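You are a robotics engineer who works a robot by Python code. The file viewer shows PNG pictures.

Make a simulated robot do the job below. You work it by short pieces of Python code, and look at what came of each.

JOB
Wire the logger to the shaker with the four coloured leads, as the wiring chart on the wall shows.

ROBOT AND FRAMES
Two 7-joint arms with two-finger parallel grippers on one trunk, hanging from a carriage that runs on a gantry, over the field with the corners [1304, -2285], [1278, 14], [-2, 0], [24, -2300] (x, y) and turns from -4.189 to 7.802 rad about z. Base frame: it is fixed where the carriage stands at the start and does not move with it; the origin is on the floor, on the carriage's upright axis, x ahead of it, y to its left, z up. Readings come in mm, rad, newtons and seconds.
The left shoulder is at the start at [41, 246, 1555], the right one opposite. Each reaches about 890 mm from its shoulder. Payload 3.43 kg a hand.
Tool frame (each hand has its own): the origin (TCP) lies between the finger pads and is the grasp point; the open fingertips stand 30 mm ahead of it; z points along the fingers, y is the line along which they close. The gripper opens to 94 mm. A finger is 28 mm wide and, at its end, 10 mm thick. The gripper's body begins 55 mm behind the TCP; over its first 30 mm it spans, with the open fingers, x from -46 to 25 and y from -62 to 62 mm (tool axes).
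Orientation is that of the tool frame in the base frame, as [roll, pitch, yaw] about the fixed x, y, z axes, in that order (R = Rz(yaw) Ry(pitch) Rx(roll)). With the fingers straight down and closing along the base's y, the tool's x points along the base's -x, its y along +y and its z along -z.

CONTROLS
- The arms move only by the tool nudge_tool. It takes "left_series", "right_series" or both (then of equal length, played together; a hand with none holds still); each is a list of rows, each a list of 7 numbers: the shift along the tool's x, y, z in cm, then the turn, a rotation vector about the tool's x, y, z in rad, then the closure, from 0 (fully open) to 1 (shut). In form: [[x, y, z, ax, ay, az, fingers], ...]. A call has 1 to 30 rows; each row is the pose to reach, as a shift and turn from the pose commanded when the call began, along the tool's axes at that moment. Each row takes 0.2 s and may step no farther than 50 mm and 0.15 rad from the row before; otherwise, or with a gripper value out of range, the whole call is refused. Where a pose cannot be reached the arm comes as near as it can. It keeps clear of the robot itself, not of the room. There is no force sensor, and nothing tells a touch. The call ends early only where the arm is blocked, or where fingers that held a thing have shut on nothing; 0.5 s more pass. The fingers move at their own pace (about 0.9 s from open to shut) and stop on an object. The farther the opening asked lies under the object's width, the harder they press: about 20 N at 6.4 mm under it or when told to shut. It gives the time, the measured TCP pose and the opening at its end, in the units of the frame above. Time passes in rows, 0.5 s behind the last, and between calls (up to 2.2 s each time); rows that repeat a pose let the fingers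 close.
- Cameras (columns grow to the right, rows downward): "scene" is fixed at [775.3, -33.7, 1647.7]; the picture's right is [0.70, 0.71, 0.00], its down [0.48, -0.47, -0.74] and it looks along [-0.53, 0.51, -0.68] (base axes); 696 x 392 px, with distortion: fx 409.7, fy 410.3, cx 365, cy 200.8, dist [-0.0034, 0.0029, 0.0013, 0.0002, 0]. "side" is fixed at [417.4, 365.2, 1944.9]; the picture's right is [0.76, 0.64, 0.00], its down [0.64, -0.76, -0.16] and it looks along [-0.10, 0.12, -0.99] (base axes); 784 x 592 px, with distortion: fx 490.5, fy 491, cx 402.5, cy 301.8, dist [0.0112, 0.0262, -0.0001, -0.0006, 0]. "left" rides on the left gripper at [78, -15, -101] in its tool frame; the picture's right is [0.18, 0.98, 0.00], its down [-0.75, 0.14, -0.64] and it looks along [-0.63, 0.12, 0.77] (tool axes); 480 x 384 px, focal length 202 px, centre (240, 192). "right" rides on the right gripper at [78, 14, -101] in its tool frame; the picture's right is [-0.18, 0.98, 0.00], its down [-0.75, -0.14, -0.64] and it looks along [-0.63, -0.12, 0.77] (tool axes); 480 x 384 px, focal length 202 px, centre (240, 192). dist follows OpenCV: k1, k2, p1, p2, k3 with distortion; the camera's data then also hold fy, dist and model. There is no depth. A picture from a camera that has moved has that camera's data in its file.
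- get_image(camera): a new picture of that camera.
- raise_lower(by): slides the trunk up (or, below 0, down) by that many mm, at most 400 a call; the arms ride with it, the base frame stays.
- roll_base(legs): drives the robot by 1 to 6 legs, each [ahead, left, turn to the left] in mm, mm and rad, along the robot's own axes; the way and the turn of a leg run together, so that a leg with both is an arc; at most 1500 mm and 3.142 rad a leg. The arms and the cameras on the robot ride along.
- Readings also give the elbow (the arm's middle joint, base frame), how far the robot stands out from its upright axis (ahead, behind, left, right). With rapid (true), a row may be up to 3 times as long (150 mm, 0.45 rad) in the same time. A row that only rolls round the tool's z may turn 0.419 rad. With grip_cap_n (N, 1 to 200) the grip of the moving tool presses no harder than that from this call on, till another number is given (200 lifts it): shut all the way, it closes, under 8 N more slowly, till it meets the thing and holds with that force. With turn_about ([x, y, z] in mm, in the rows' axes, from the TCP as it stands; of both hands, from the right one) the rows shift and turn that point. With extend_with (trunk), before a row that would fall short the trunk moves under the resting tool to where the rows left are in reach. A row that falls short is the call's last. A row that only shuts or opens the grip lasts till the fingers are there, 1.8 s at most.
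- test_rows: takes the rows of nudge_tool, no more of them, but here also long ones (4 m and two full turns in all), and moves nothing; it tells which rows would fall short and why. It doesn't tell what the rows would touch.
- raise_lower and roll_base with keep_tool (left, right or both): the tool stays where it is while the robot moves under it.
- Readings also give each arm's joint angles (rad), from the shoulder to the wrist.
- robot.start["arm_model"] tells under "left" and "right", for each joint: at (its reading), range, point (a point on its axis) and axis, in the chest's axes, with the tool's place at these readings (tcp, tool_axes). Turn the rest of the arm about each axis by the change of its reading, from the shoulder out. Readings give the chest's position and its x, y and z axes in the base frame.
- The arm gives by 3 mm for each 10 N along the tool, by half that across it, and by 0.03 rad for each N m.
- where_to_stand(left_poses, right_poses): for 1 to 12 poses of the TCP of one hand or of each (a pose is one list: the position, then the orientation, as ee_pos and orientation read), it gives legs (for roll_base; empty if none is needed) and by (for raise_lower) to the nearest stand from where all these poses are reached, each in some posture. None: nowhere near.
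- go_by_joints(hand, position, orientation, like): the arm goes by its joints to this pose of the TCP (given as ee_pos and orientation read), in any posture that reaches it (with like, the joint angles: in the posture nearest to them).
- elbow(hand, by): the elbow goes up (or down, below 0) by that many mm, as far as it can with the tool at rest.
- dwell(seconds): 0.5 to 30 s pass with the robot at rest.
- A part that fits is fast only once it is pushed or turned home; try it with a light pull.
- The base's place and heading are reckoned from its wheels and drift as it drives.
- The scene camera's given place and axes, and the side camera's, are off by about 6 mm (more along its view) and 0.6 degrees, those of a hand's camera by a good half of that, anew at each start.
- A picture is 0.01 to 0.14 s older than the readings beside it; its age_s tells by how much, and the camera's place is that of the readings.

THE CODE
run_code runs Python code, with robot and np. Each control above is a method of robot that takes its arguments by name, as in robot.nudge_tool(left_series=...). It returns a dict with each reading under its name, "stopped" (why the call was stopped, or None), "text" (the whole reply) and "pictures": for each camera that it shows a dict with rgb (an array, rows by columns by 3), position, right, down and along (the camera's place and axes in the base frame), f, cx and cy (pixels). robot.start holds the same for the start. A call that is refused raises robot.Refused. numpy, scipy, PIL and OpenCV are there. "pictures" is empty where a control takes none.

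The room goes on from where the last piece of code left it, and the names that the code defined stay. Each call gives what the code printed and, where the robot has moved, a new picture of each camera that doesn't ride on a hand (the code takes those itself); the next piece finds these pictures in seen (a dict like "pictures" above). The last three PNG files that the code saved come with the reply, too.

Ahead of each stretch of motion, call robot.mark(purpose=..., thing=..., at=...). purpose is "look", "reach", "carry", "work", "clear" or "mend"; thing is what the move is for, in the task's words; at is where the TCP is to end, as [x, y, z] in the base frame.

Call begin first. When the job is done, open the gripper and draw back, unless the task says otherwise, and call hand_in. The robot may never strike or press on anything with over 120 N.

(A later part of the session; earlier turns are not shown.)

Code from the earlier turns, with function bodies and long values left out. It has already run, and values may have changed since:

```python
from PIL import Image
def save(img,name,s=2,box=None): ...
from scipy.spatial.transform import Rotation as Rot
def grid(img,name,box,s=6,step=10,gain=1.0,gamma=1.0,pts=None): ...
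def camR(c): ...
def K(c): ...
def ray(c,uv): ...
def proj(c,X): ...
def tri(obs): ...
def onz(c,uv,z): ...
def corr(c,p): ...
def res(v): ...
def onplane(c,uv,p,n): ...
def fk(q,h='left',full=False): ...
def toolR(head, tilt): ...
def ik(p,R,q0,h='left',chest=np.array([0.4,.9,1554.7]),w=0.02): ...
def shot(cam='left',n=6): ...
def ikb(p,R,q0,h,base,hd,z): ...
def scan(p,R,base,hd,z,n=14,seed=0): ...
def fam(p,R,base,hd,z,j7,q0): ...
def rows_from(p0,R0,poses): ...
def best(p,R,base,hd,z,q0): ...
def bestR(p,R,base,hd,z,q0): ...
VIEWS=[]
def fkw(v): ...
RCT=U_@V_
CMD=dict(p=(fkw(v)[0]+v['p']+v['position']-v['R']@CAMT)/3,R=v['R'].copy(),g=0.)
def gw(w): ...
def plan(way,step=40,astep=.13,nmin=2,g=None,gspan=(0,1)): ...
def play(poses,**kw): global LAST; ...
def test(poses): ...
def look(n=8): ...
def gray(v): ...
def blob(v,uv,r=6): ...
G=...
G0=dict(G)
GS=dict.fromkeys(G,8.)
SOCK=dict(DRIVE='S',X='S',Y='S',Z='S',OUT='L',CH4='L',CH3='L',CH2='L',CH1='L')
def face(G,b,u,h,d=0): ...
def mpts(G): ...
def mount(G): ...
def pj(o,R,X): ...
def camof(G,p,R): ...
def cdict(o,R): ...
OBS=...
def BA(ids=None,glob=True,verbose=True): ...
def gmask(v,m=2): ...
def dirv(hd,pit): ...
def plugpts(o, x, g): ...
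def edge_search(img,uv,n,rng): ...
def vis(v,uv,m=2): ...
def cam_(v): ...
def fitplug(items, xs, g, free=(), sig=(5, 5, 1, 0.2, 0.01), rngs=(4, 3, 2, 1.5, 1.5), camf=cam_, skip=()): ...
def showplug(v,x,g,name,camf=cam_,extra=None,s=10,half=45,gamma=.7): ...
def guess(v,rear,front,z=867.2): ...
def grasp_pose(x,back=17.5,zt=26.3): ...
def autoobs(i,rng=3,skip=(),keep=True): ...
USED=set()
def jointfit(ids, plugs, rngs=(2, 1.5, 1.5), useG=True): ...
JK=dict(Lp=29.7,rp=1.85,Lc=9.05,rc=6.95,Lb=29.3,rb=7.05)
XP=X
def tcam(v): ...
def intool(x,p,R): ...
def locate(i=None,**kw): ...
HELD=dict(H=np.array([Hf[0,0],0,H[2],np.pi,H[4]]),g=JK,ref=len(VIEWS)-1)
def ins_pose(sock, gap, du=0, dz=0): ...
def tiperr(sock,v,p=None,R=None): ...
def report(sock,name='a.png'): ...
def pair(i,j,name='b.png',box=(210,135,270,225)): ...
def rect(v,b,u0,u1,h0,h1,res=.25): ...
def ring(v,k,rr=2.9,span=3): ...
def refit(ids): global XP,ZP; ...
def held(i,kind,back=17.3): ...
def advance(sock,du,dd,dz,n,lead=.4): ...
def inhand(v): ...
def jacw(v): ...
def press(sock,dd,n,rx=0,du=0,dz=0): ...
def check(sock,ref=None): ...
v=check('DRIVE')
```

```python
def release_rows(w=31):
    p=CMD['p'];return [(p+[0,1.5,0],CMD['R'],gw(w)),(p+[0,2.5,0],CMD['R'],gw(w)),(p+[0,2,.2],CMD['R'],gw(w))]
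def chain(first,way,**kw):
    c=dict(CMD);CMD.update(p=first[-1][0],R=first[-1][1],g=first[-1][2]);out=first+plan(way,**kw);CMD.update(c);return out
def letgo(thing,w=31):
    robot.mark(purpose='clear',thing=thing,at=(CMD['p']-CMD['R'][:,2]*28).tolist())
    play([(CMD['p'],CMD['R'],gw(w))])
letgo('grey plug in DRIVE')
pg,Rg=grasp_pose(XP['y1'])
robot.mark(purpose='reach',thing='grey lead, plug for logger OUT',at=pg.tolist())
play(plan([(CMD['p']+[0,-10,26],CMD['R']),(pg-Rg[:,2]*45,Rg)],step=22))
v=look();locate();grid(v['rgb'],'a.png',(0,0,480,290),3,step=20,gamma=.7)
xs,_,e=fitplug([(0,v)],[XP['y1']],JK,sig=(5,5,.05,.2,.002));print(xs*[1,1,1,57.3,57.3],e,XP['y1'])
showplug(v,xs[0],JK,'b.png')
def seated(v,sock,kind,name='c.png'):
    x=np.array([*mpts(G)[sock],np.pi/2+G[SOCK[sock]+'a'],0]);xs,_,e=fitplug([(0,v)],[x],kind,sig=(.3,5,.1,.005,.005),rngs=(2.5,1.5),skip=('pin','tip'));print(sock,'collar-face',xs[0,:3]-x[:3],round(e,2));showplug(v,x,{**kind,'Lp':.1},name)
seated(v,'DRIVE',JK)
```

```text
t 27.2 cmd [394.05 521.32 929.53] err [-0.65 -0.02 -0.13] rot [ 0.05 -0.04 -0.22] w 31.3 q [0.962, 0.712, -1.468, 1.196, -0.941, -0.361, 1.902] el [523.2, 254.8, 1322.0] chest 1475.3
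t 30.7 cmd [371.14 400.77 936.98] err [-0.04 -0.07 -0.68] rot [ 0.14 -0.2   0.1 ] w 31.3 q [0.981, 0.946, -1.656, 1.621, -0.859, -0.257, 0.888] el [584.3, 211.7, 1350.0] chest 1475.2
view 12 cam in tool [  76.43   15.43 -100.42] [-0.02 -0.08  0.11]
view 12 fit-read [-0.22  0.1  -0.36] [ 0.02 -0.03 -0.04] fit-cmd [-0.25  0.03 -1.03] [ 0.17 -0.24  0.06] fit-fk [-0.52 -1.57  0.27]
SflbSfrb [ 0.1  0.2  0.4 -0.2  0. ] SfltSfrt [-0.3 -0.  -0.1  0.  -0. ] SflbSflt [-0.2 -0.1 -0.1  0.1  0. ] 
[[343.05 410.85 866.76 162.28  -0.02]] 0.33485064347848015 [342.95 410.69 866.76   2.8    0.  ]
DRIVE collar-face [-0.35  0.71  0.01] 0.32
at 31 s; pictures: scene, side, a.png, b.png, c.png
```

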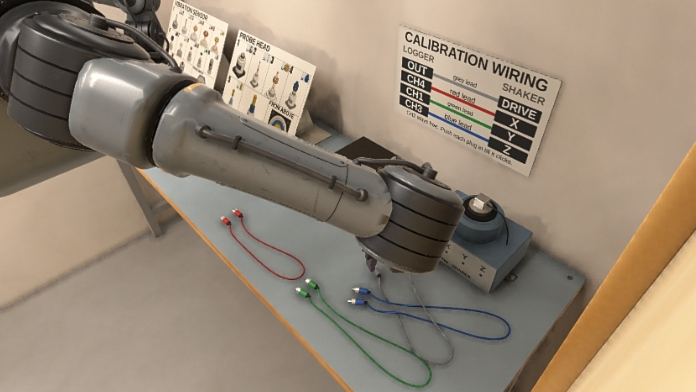

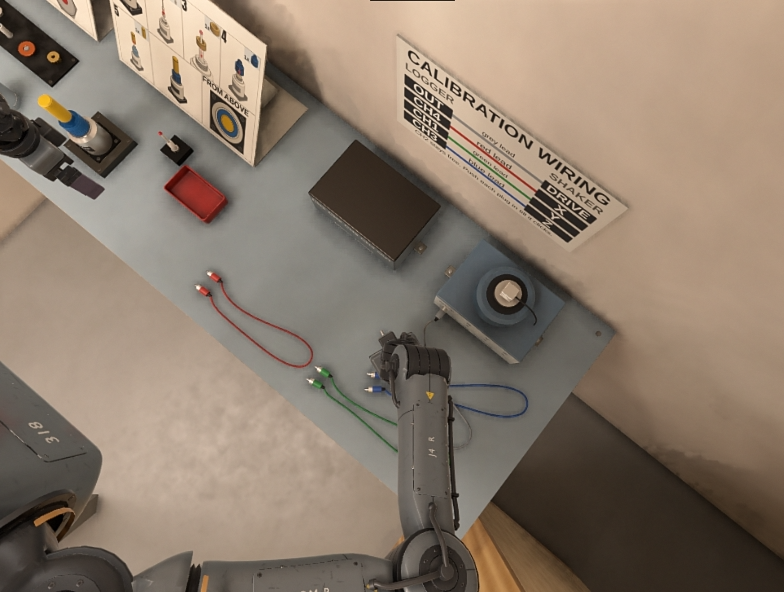

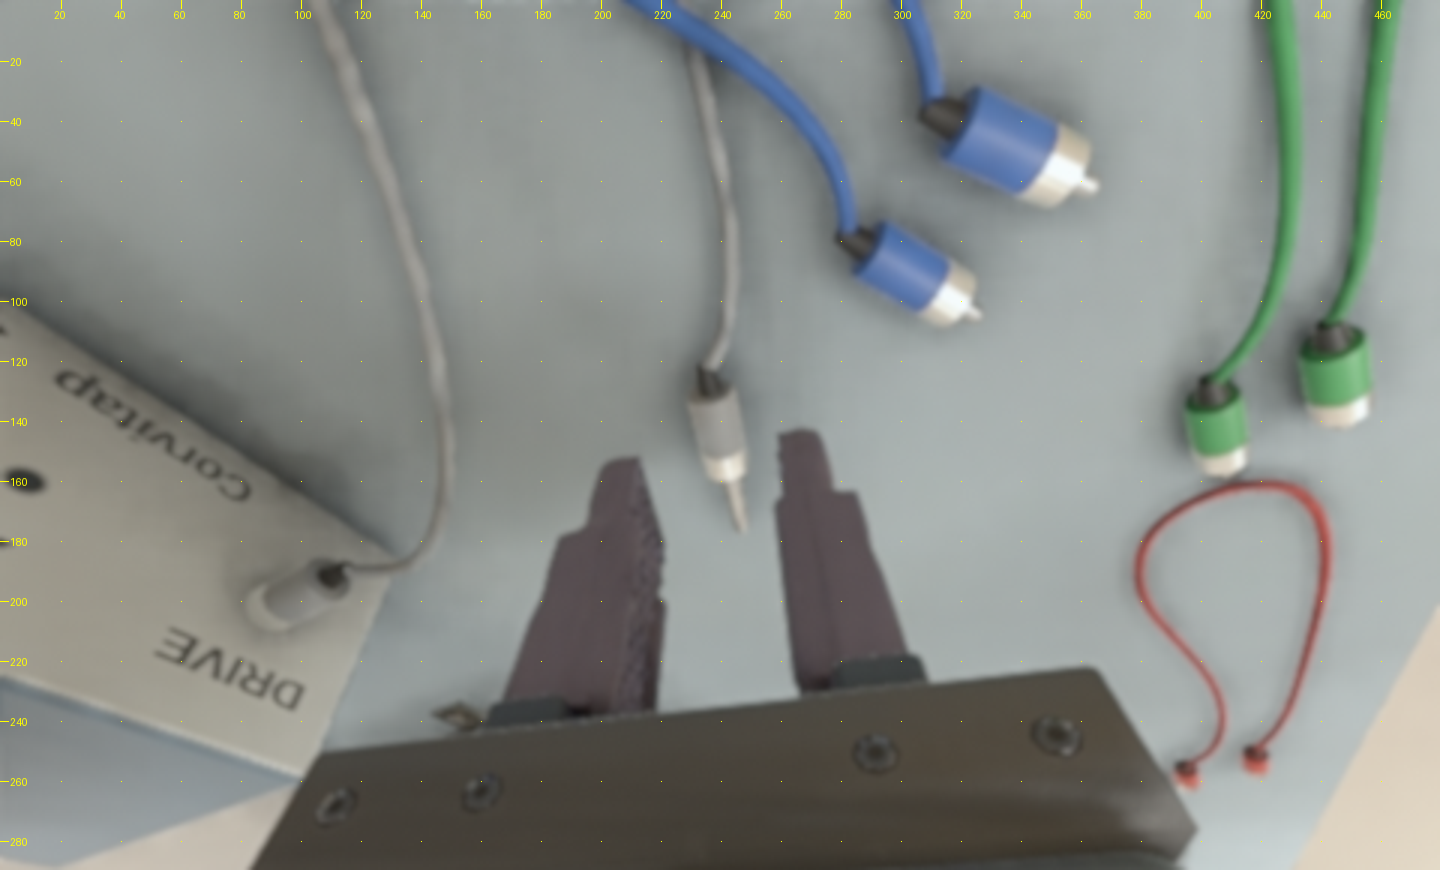

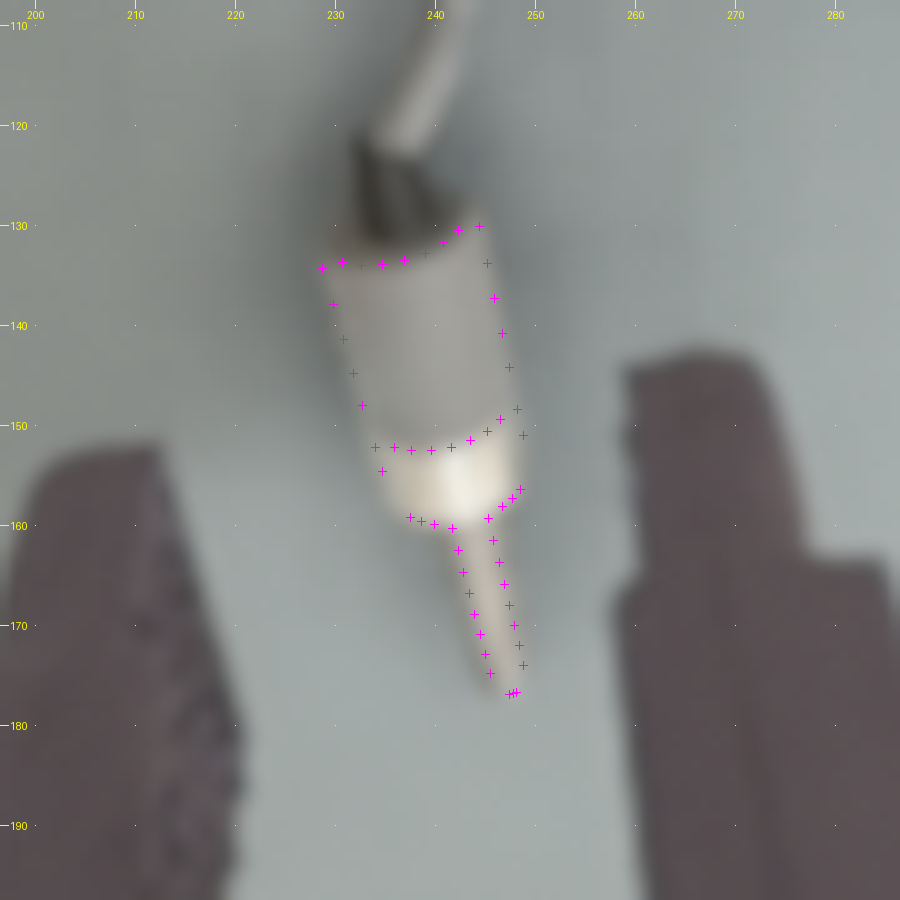

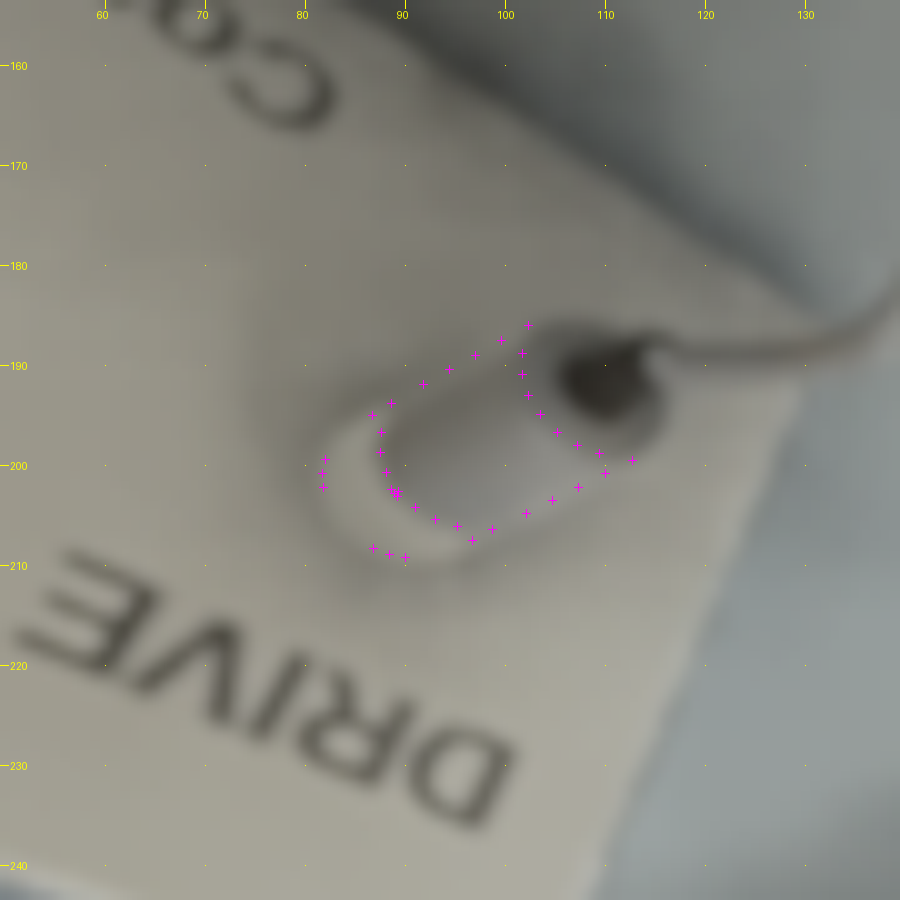

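```python
def fuse(v):
    # blend the three readings of the pose
    pf,Rf=fkw(v);Rc=camR(v)@RCT.T;U,_,Vt=np.linalg.svd(Rc);Rc=U@Vt@Rot.from_rotvec(np.radians([0,.12,0.02])).as_matrix()
    v['p_read']=v['p'].copy();v['R']=Rot.from_matrix([v['R'],Rf,Rc]).mean().as_matrix();v['p']=(v['p']+pf)/2
_look2=look
def look(n=8):
    v=_look2(n);fuse(v);return v
def take(x,kind,dz=-.4,back=17.8):
    pg,Rg=grasp_pose(x,back);pg=pg+[0,0,dz]
    a=plan([(pg+[0,0,18],Rg),(pg,Rg)],step=13)
    play(a+[(pg,Rg,1.)])
    v=look();locate();held(len(VIEWS)-1,kind);showplug(v,HELD['H'],kind,'a.png',camf=tcam);return v
x=xs[0].copy();x[3]=np.radians(161.5)
v=take(x,JK)
```

```text
t 32.8 cmd [364.26 403.75 892.26] err [ 1.04 -0.45 -0.16] rot [-0.03 -0.2  -0.24] w 13.5 q [0.942, 0.855, -1.705, 1.482, -0.773, -0.229, 0.831] el [563.4, 219.5, 1326.9] chest 1474.0
view 13 cam in tool [  74.75   12.56 -100.49] [ 0.01 -0.16 -0.11]
view 13 fit-read [0.03 1.12 0.27] [ 0.   -0.06 -0.01] fit-cmd [ 0.1   1.06 -0.32] [-0.02 -0.23 -0.2 ] fit-fk [0.99 0.73 0.69]
SflbSfrb [-0.2 -0.2  0.3  0.   0.2] SfltSfrt [-0.   0.   0.  -0.1  0. ] SflbSflt [-0.3 -0.2 -0.2  0.2  0.2] 
held [-18.3    0.    28.7  180.01   9.77] y 0.09293331592975532 0.26403058784167505
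at 33 s; pictures: scene, side, a.png
```

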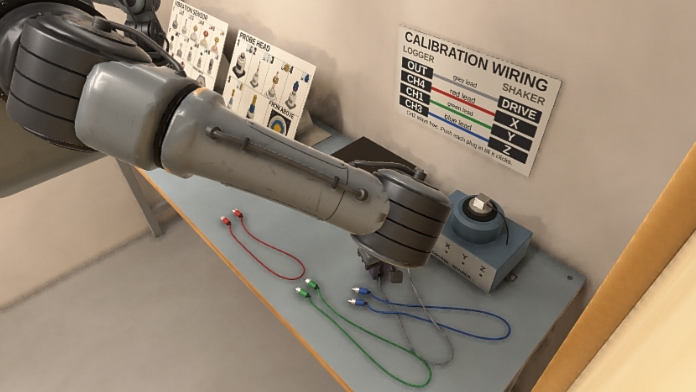

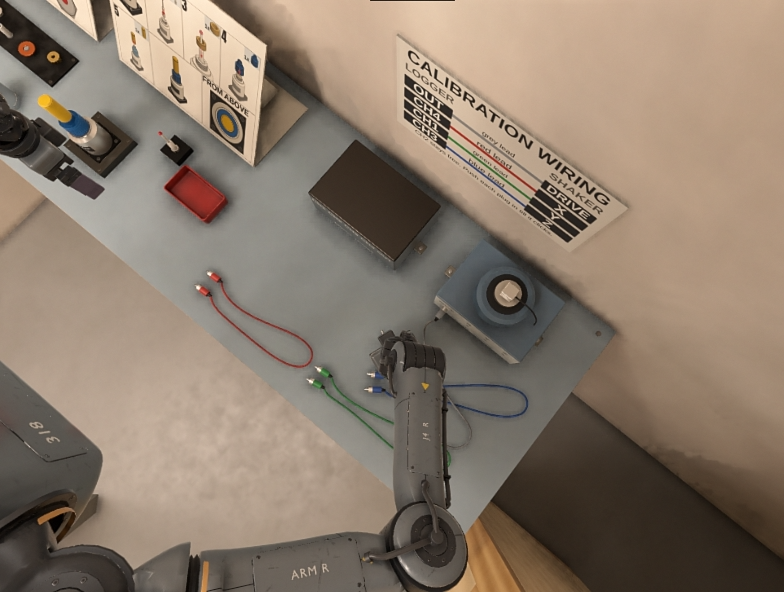

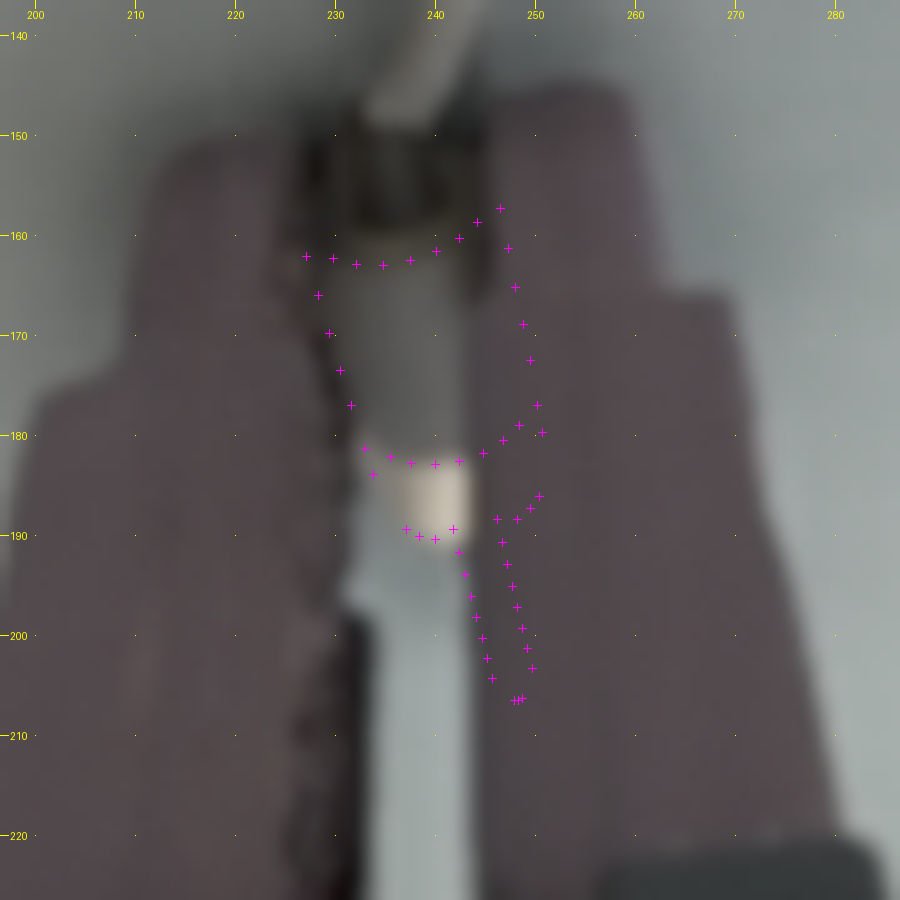

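```python
G['CH4']=G0['CH4']=-71.5
def addrings(i,skip=()):
    v=VIEWS[i];o,R=cam_(v);M=mpts(G)
    for k in ('OUT','CH4','CH3','CH2','CH1'):
        if k in USED or k in skip or (M[k]-o)@R[:,2]<40 or not vis(v,pj(o,R,M[k])[None],3)[0]: continue
        rr=ring(v,k,4.3 if k=='OUT' else 3.6)
        if rr is not None:
            print('ring',k,rr[1],round(rr[2],1))
            if rr[2]>3.5: OBS[i][k]=rr[0]
def locate(i=None,**kw):
    i=len(VIEWS)-1 if i is None else i
    autoobs(i,**kw);BA([i],False,False);autoobs(i,**{**kw,'rng':1.5});addrings(i,kw.get('skip',()));BA([i],False)
def carry(sock,thing,via,step=22):
    p1,R1=ins_pose(sock,28);p2,_=ins_pose(sock,9)
    robot.mark(purpose='carry',thing=thing,at=ins_pose(sock,-HELD['g']['Lp'])[0].tolist())
    play(plan(via+[(p1,R1),(p2,R1)],step=step))
    return check(sock,HELD['ref'])
v=carry('OUT','grey lead plug to logger OUT',[(CMD['p']+[-12,5,20],CMD['R'])])
```

```text
t 37.4 cmd [222.57 482.1  928.48] err [-0.97  0.8  -0.68] rot [-0.15  0.09  0.02] w 13.5 q [0.892, 0.457, -1.4, 1.299, -1.07, -0.628, 2.168] el [448.3, 277.2, 1277.0] chest 1474.4
view 14 cam in tool [  77.     15.62 -102.39] [-0.01 -0.11  0.03]
ring CH4 [-72.01  41.51] 14.6
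ring CH3 [-118.48   41.7 ] 14.8
ring CH2 [-164.92   41.74] 13.2
ring CH1 [-211.27   41.85] 12.6
view 14 fit-read [ 0.54 -0.24  0.32] [-0.21  0.08  0.17] fit-cmd [-0.64  0.61 -0.12] [-0.37  0.19  0.15] fit-fk [ 0.75 -0.28  0.08]
X [ 0.2 -0. ] CH4 [0.4 0.2] CH3 [-0.3  0.1] CH2 [-0.7  0.2] CH1 [-1.2  0.2] SflbSfrb [-0.3 -0.2  0.1 -0.5 -0.5] SfltSfrt [0.5 0.3 0.3 0.2 0.2] SflbSflt [-0.3 -0.2 -0.3 -0.6 -0.3] LflbLfrb [0.2 0.3 0.3 0.2 0.4] LflbLflt [1.  1.  1.  1.  0.8] 
tip-socket (u,depth,z), angles: vision [-0.85 -8.54 -0.45] [-0.15 -0.36]  fk [-1.36 -8.15 -0.34] [ 0.08 -0.16]  cmd [ 0. -9.  0.] [0. 0.]
slip [-0.47 -0.07] 0.31
chest [  82.   -16.8 1474.4] [ 0. -0.  1.]
at 37 s; pictures: scene, side, a.png, b.png
```

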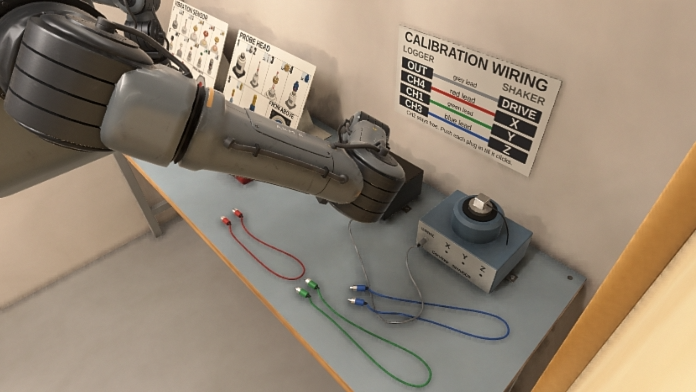

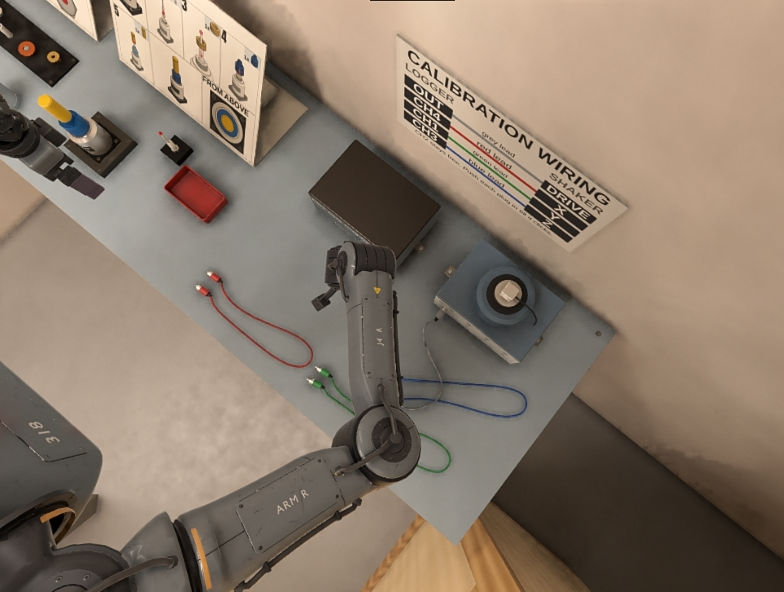

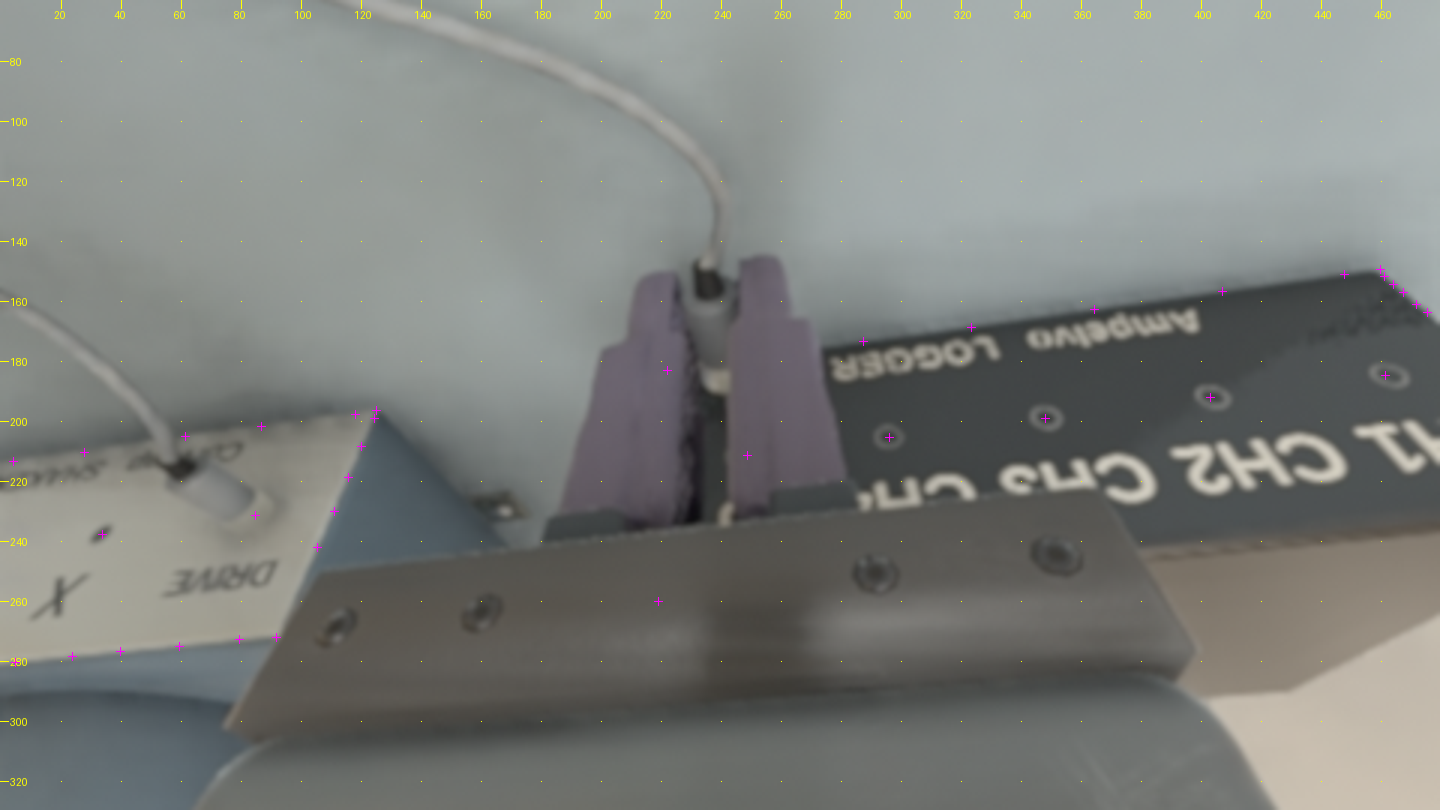

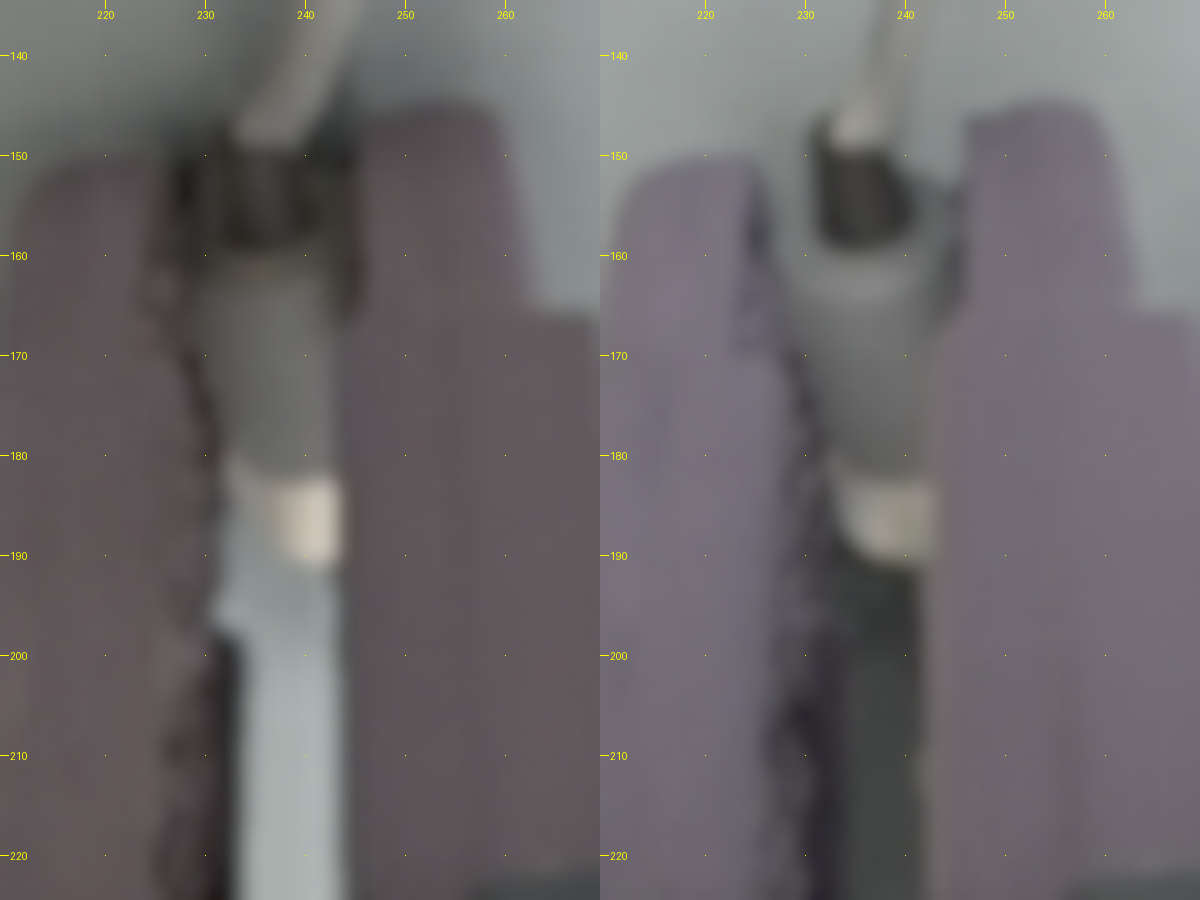

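```python
addrings(6);refit([0,1,2,3,4,5,6,9,12,13,14]);held(13,JK);v=VIEWS[14];print(v['d'][:3],np.degrees(v['d'][3:]));e,a=tiperr('OUT',v);print(e,a)
assert abs(e[0])<2.5 and abs(e[2])<2.5
robot.mark(purpose='work',thing='push grey plug into logger OUT',at=ins_pose('OUT',-30)[0].tolist())
play(advance('OUT',-e[0],4-e[1],-e[2]-.2,5));v=check('OUT')
```

```text
ring OUT [-27.19  41.65] 8.3
{'cx': 80.59, 'cy': 15.56, 'cz': -100.22, 'rx': 0.0031, 'ry': -0.0041, 'rz': -0.0097, 'fa': 13.64, 'fd': 1.16, 'zT': 861.77, 'Sx': 362.88, 'Sy': 545.3, 'Sa': 0.0107, 'SW': 215.21, 'SH': 86.17, 'Lx': 248.21, 'Ly': 543.77, 'La': 0.0142, 'LW': 234.82, 'LH': 86.15, 'hS': 42.17, 'hL': 41.76, 'DRIVE': 29.98, 'X': 90.39, 'Y': 138.59, 'Z': 186.51, 'OUT': -27.27, 'CH4': -70.96, 'CH3': -117.3, 'CH2': -163.65, 'CH1': -210.06}
{'Lp': 29.63, 'Lc': 9.07, 'rc': 6.93, 'Lb': 29.24, 'rb': 7.12, 'rp': 2.4, 'Lc2': 8.74, 'Lb2': 28.46, 'rb2': 6.75, 'rc2': 6.92, 'Lp2': 8.62, 'ZP': 866.77} lift 37.173171092392295 36.76163044134228
held [-18.33   0.    28.75 180.01   9.78] y 0.07947336780041875 0.2577193324000595
[ 0.26 -0.05  0.36] [-0.14  0.06  0.05]
[-0.43 -7.98 -0.63] [-0.22 -0.31]
t 38.7 cmd [222.83 494.08 928.91] err [ 1.27 -0.38 -0.11] rot [-0.32  0.02 -0.1 ] w 13.5 q [0.904, 0.44, -1.396, 1.251, -1.068, -0.611, 2.142] el [444.4, 279.1, 1281.4] chest 1475.6
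view 15 cam in tool [  78.04   16.32 -101.49] [ 0.01 -0.22 -0.04]
ring CH4 [-70.96  41.76] 15.7
ring CH3 [-117.32   41.74] 15.4
ring CH2 [-163.8    41.74] 12.1
view 15 fit-read [-0.59 -0.03 -0.67] [-0.09  0.06  0.06] fit-cmd [ 0.94 -0.97 -0.59] [-0.37  0.06 -0.05] fit-fk [-0.85  0.52 -0.85]
X [ 0.2 -0. ] CH4 [0. 0.] CH3 [0. 0.] CH2 [-0.1  0. ] SflbSfrb [-0.1 -0.   0.1 -0.2 -0.3] SfltSfrt [0.3 0.3 0.2 0.2 0.1] SflbSflt [-0.4 -0.2 -0.3 -0.3 -0.3] LflbLfrb [-0.1 -0.1 -0.  -0.1 -0.1] 
tip-socket (u,depth,z), angles: vision [ 1.95  2.17 -0.77] [-0.15 -0.38]  fk [2.93 1.66 0.14] [-0.04 -0.32]  cmd [1.   3.32 0.15] [-0.2  -0.01]
slip [-0.78  0.06] 0.41
chest [  82.9  -17.8 1475.6] [-0.  0.  1.]
at 39 s; pictures: scene, side, a.png, b.png
```

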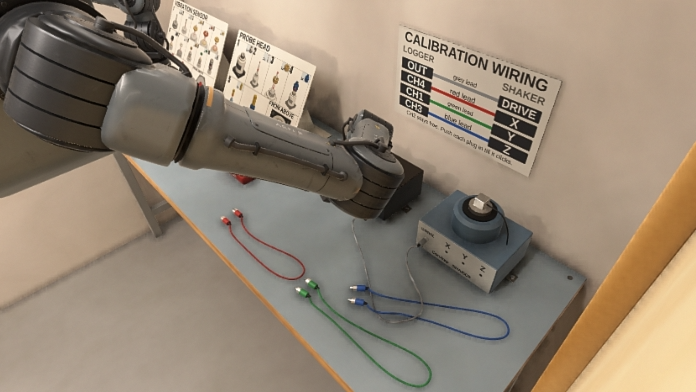

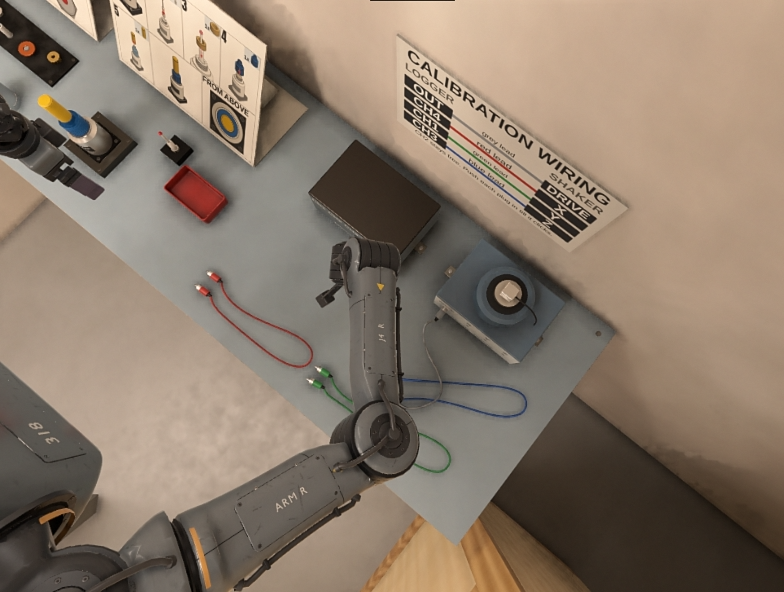

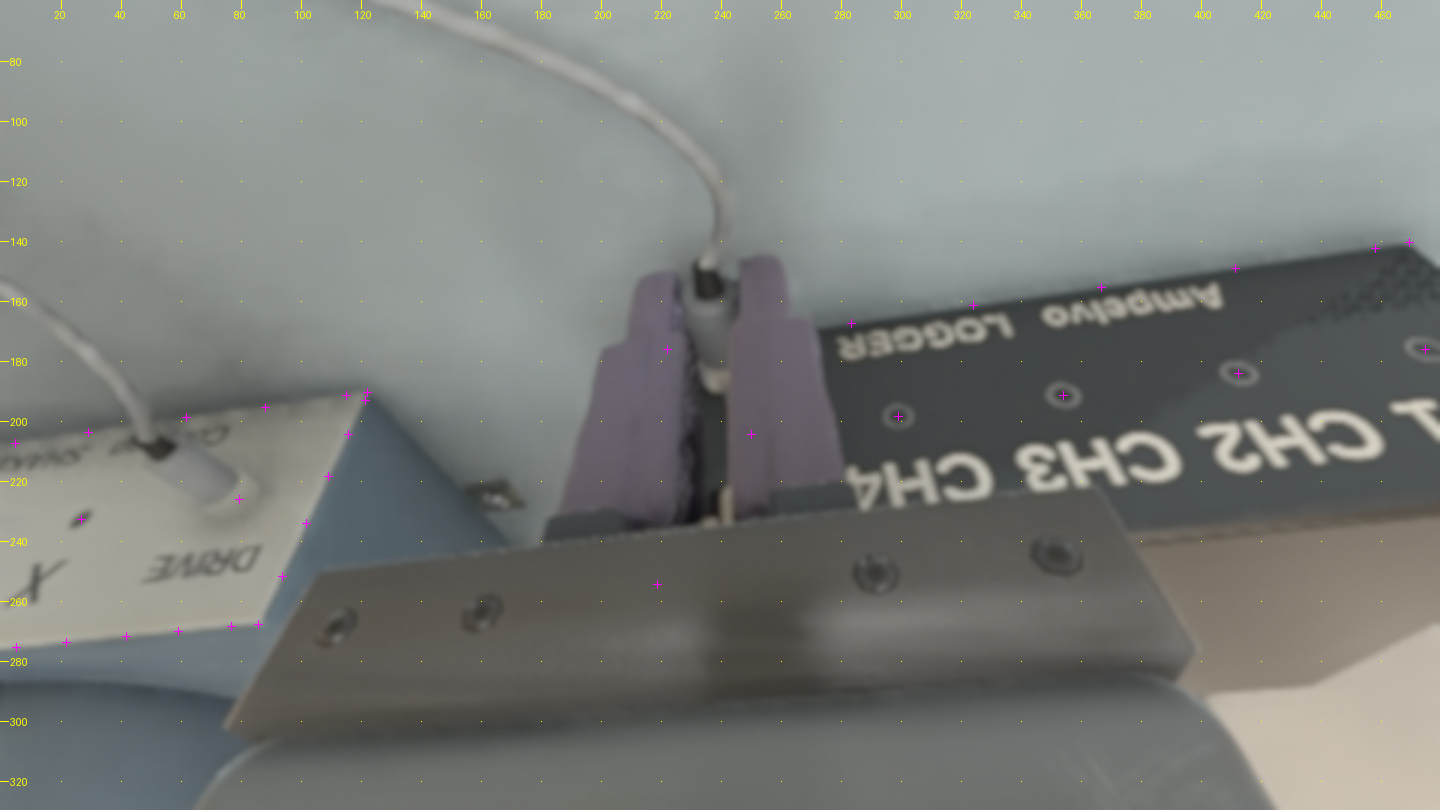

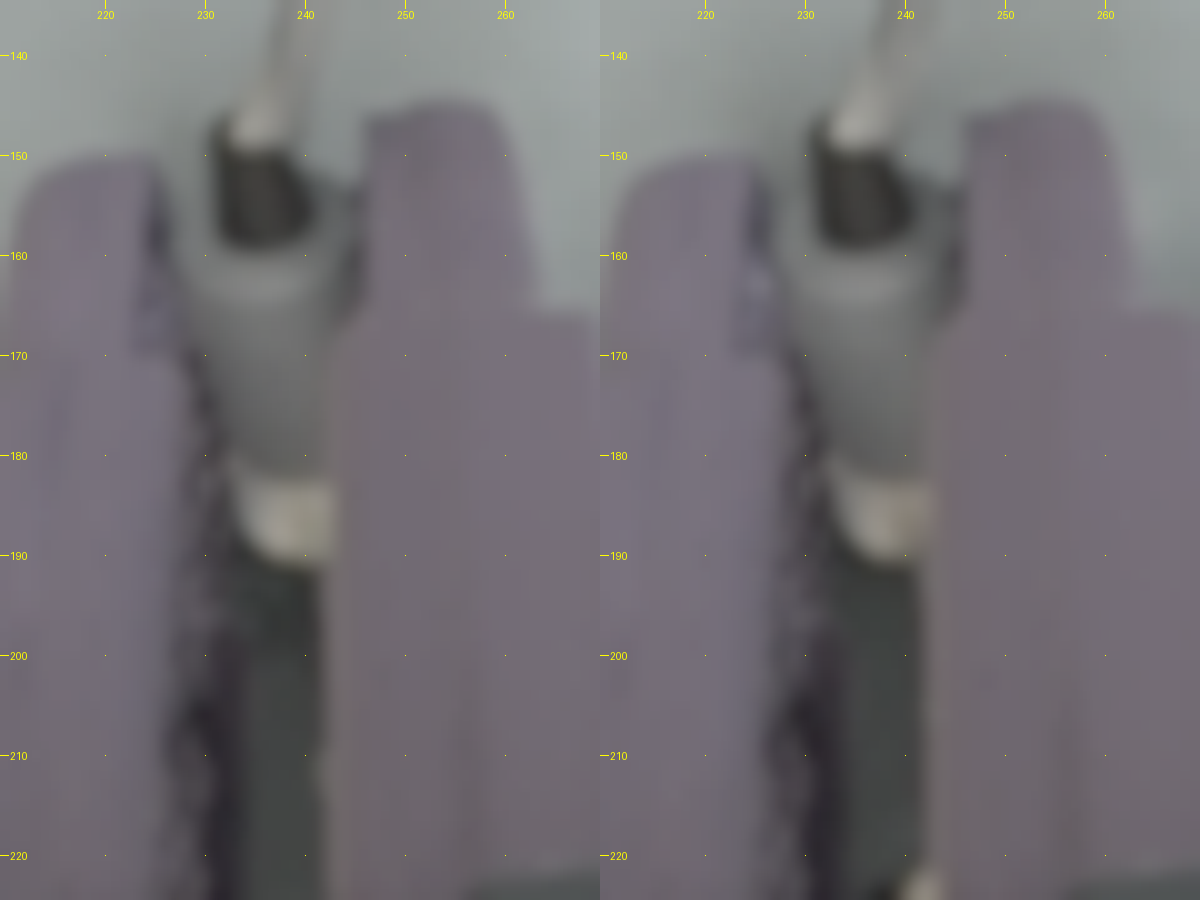

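```python
for d_,val in ((G,0.),(G0,0.),(GS,3.)): d_['dL']=val;d_['dS']=val
G['pitch']=G0['pitch']=46.2;GS['pitch']=3.
_mp=mpts
def mpts(G):
    M=_mp(G)
    for j,k in enumerate(('OUT','CH4','CH3','CH2','CH1')): M[k]=face(G,'L',G['CH3']+(2-j)*G['pitch'],G['hL'],G['dL'])
    for k in ('DRIVE','X','Y','Z'): M[k]=face(G,'S',G[k],G['hS'],G['dS'])
    return M
_refit=refit
def refit(ids):
    _refit(ids)
    for j,k in enumerate(('OUT','CH4','CH3','CH2','CH1')):
        if k!='CH3': G[k]=G0[k]=G['CH3']+(2-j)*G['pitch']
refit([0,1,2,3,4,5,6,9,12,13,14,15]);held(13,JK)
for i in (0,5,6,14,15):
    v=VIEWS[i];o,R=cam_(v);M=mpts(G);print(i,v['d'][:3],np.degrees(v['d'][3:]),{k:(pj(o,R,M[k])-uv).round(1).tolist() for k,uv in OBS[i].items() if k in SOCK})
for i in (14,15): print(tiperr('OUT',VIEWS[i]),VIEWS[i]['cax'][2].round(4).tolist())
Image.fromarray(np.clip(np.hstack([2*rect(VIEWS[i],'L',G[k]-9,G[k]+9,33,51,.06)[0] for i,k in ((5,'OUT'),(15,'CH4'),(15,'CH2'),(14,'CH1'))]),0,255).astype(np.uint8)).save('a.png')
```

```text
{'cx': 80.65, 'cy': 15.93, 'cz': -100.26, 'rx': 0.0046, 'ry': -0.0044, 'rz': -0.0075, 'fa': 13.66, 'fd': 1.19, 'zT': 861.53, 'Sx': 363.11, 'Sy': 545.6, 'Sa': 0.012, 'SW': 217.04, 'SH': 86.5, 'Lx': 248.2, 'Ly': 544.47, 'La': 0.0134, 'LW': 235.0, 'LH': 85.99, 'hS': 43.28, 'hL': 43.24, 'DRIVE': 30.4, 'X': 90.29, 'Y': 138.35, 'Z': 186.28, 'OUT': -28.0, 'CH4': -71.5, 'CH3': -116.98, 'CH2': -166.0, 'CH1': -212.0, 'dL': -1.95, 'dS': -1.34, 'pitch': 45.86}
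{'Lp': 29.57, 'Lc': 9.05, 'rc': 6.93, 'Lb': 29.21, 'rb': 7.12, 'rp': 2.46, 'Lc2': 8.72, 'Lb2': 28.41, 'rb2': 6.74, 'rc2': 6.91, 'Lp2': 8.6, 'ZP': 866.94} lift 37.87363402893243 37.83847608445046
held [-18.16   0.    28.49 180.01   9.78] y 0.09711976784391113 0.2569210265336315
0 [-0.12  0.74  0.28] [ 0.1  -0.05 -0.04] {'DRIVE': [0.1, 0.1], 'X': [0.0, 0.1], 'Y': [0.1, 0.0], 'Z': [-0.1, 0.1], 'CH1': [0.0, 0.2], 'CH2': [-0.0, -0.3], 'CH3': [-0.0, 0.0]}
5 [-1.22 -0.58  0.02] [ 0.02  0.01 -0.04] {'Y': [-0.0, -0.0], 'Z': [0.0, 0.0], 'OUT': [-0.0, -0.0]}
6 [-0.12  0.73 -0.83] [ 0.02 -0.03 -0.02] {'Y': [0.0, -0.0], 'Z': [0.0, 0.0], 'OUT': [-0.0, -0.0]}
14 [-0.34 -0.16  0.61] [-0.04  0.01 -0.04] {'X': [-0.0, 0.0], 'CH4': [0.0, 0.1], 'CH3': [-0.0, -0.0], 'CH2': [-0.0, 0.0], 'CH1': [0.0, -0.0]}
15 [-1.2  -0.17 -0.36] [-0.03 -0.   -0.02] {'X': [-0.0, -0.0], 'CH4': [0.0, -0.0], 'CH3': [0.0, 0.0], 'CH2': [-0.0, 0.0]}
(array([-2.94, -7.01, -1.3 ]), array([-0.17, -0.2 ])) [0.0001, -0.0001, 1.0]
(array([-0.58,  3.1 , -1.43]), array([-0.11, -0.32])) [-0.0003, 0.0007, 1.0]
at 39 s; pictures: a.png
```

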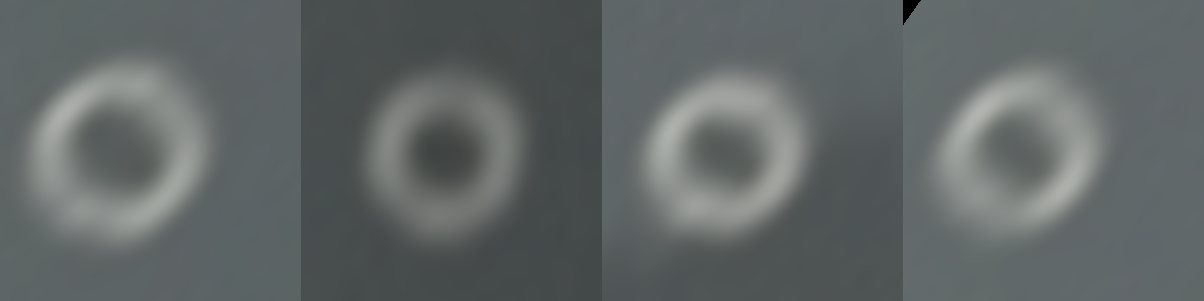

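```python
x=np.array([*face(G,'S',G['DRIVE'],G['hS']),np.pi/2+G['Sa'],0])
for ids in ((12,13,14,15),(12,14),(13,15)):
    xs,_,e=fitplug([(0,VIEWS[i]) for i in ids],[x],JK,sig=(5,5,5,.003,.003),rngs=(2.5,1.5,1.5),skip=('pin','tip'));print(xs[0,:3]-x[:3],e)
xs,_,e=fitplug([(0,VIEWS[i]) for i in (12,13,14,15)],[x],JK,sig=(5,5,5,.03,.03),rngs=(2.5,1.5,1.5),skip=('pin','tip'));print(xs[0,:3]-x[:3],np.degrees(xs[0,3:]-x[3:]),e)
showplug(VIEWS[15],x,{**JK,'Lp':.1},'a.png',half=30,s=14);showplug(VIEWS[13],x,{**JK,'Lp':.1},'b.png',half=30,s=14)
keep=dict(HELD);held(4,JK)
for i in (5,6,9): print(tiperr('DRIVE',VIEWS[i]))
BA([10,11],False,False)
for i in (10,11): print(tiperr('DRIVE',VIEWS[i]))
HELD.update(keep)
```

```text
[-0.27 -0.63 -0.07] 0.4433221566069942
[-0.41 -0.66 -0.09] 0.419372515311556
[-0.22 -0.67 -0.03] 0.4732859721894387
[-0.33 -0.61  0.03] [0.38 0.52] 0.45768811642252544
held [-16.31   0.    28.6  180.01  10.34] y 0.07889286856111775 0.026024915167626284
(array([-0.97, -8.28, -1.61]), array([-0.19, -0.13]))
(array([-0.39,  4.  ,  0.19]), array([-0.16, -0.18]))
(array([-0.12, 28.58, -0.7 ]), array([-0.1 ,  0.06]))
(array([-0.02, 32.15, -0.72]), array([-0.01,  0.26]))
(array([-0.05, 32.02, -0.32]), array([0.31, 0.1 ]))
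at 39 s; pictures: a.png, b.png
```

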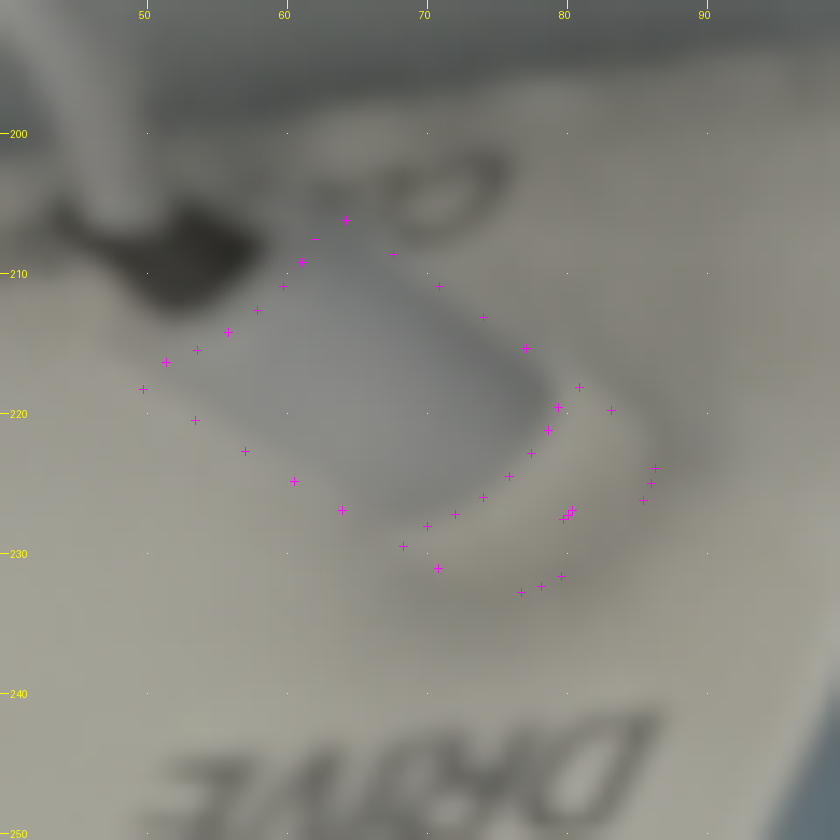

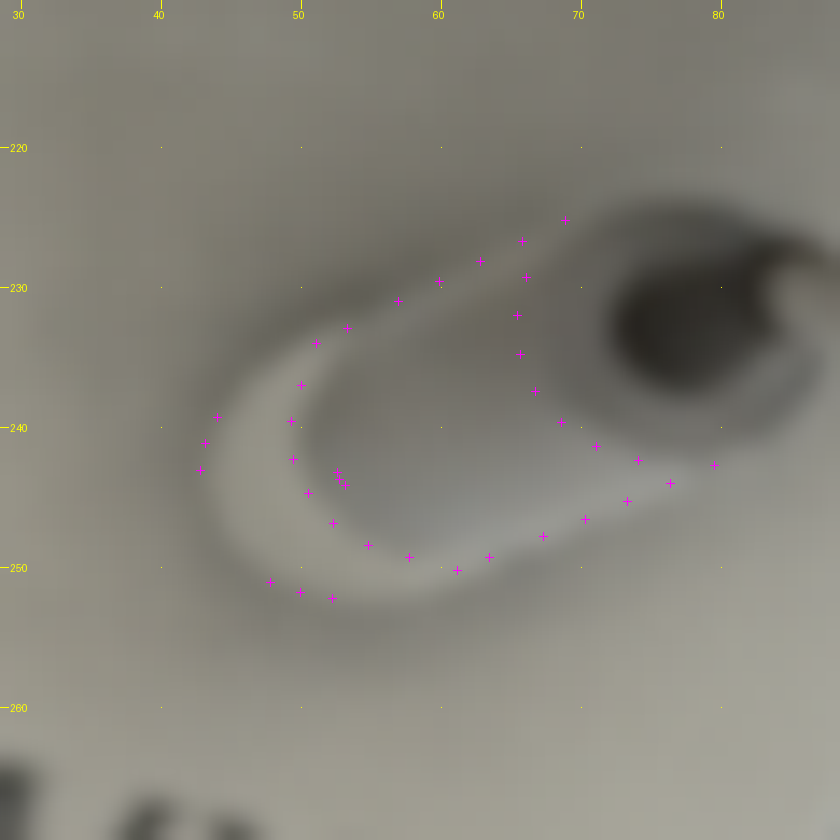

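```python
def ins_pose(sock,gap,du=0,dz=0):
    b=SOCK[sock];H=HELD['H'];R=toolR(90+np.degrees(G[b+'a']),np.degrees(H[4]));tip=H[:3]+HELD['g']['Lp']*dirv(H[3],H[4])
    return mpts(G)[sock]+Rot.from_euler('z',G[b+'a']).as_matrix()@np.array([du,-gap,dz])-R@tip,R
def seq(*fs):
    c=dict(CMD);out=[]
    for f in fs:
        out+=f();CMD.update(p=out[-1][0],R=out[-1][1],g=out[-1][2])
    CMD.update(c);return out
play(seq(lambda:press('OUT',0,2,0,du=2.4,dz=.7),lambda:press('OUT',11,4,.8,dz=.2)));v=check('OUT')
```

```text
t 40.4 cmd [225.08 504.75 929.75] err [-1.18 -0.85 -0.85] rot [-0.09  0.22 -0.07] w 13.5 q [0.909, 0.433, -1.395, 1.225, -1.044, -0.606, 2.112] el [441.6, 282.8, 1281.3] chest 1475.5
view 16 cam in tool [  78.19   14.87 -101.06] [-0.01 -0.1  -0.08]
ring CH4 [-71.79  41.66] 18.2
ring CH3 [-118.45   41.62] 16.8
ring CH2 [-165.2    41.53] 12.1
view 16 fit-read [-0.31  0.75  0.02] [ 0.04  0.09 -0.11] fit-cmd [-1.17 -0.64 -0.81] [-0.1   0.28 -0.14] fit-fk [-0.64  1.27  0.  ]
X [-0.  -0.1] CH4 [ 0. -0.] CH3 [0. 0.] CH2 [-0.1  0.1] SflbSfrb [-0.2  0.3  0.   0.1 -0.1] SfltSfrt [ 0.1  0.1 -0.  -0.1  0. ] SflbSflt [ 0.2 -0.   0.1  0.   0. ] LflbLfrb [ 0.1  0.  -0.1  0.   0. ] 
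tip-socket (u,depth,z), angles: vision [ 0.21 14.67 -0.19] [-0.1  0.7]  fk [ 0.77 13.33 -0.31] [-0.22  0.58]  cmd [ 1.38 15.33  0.71] [-0.24  0.8 ]
slip [-0.94 -0.24] 0.33
chest [  82.5  -17.5 1475.5] [0. 0. 1.]
at 40 s; pictures: scene, side, a.png, b.png
```

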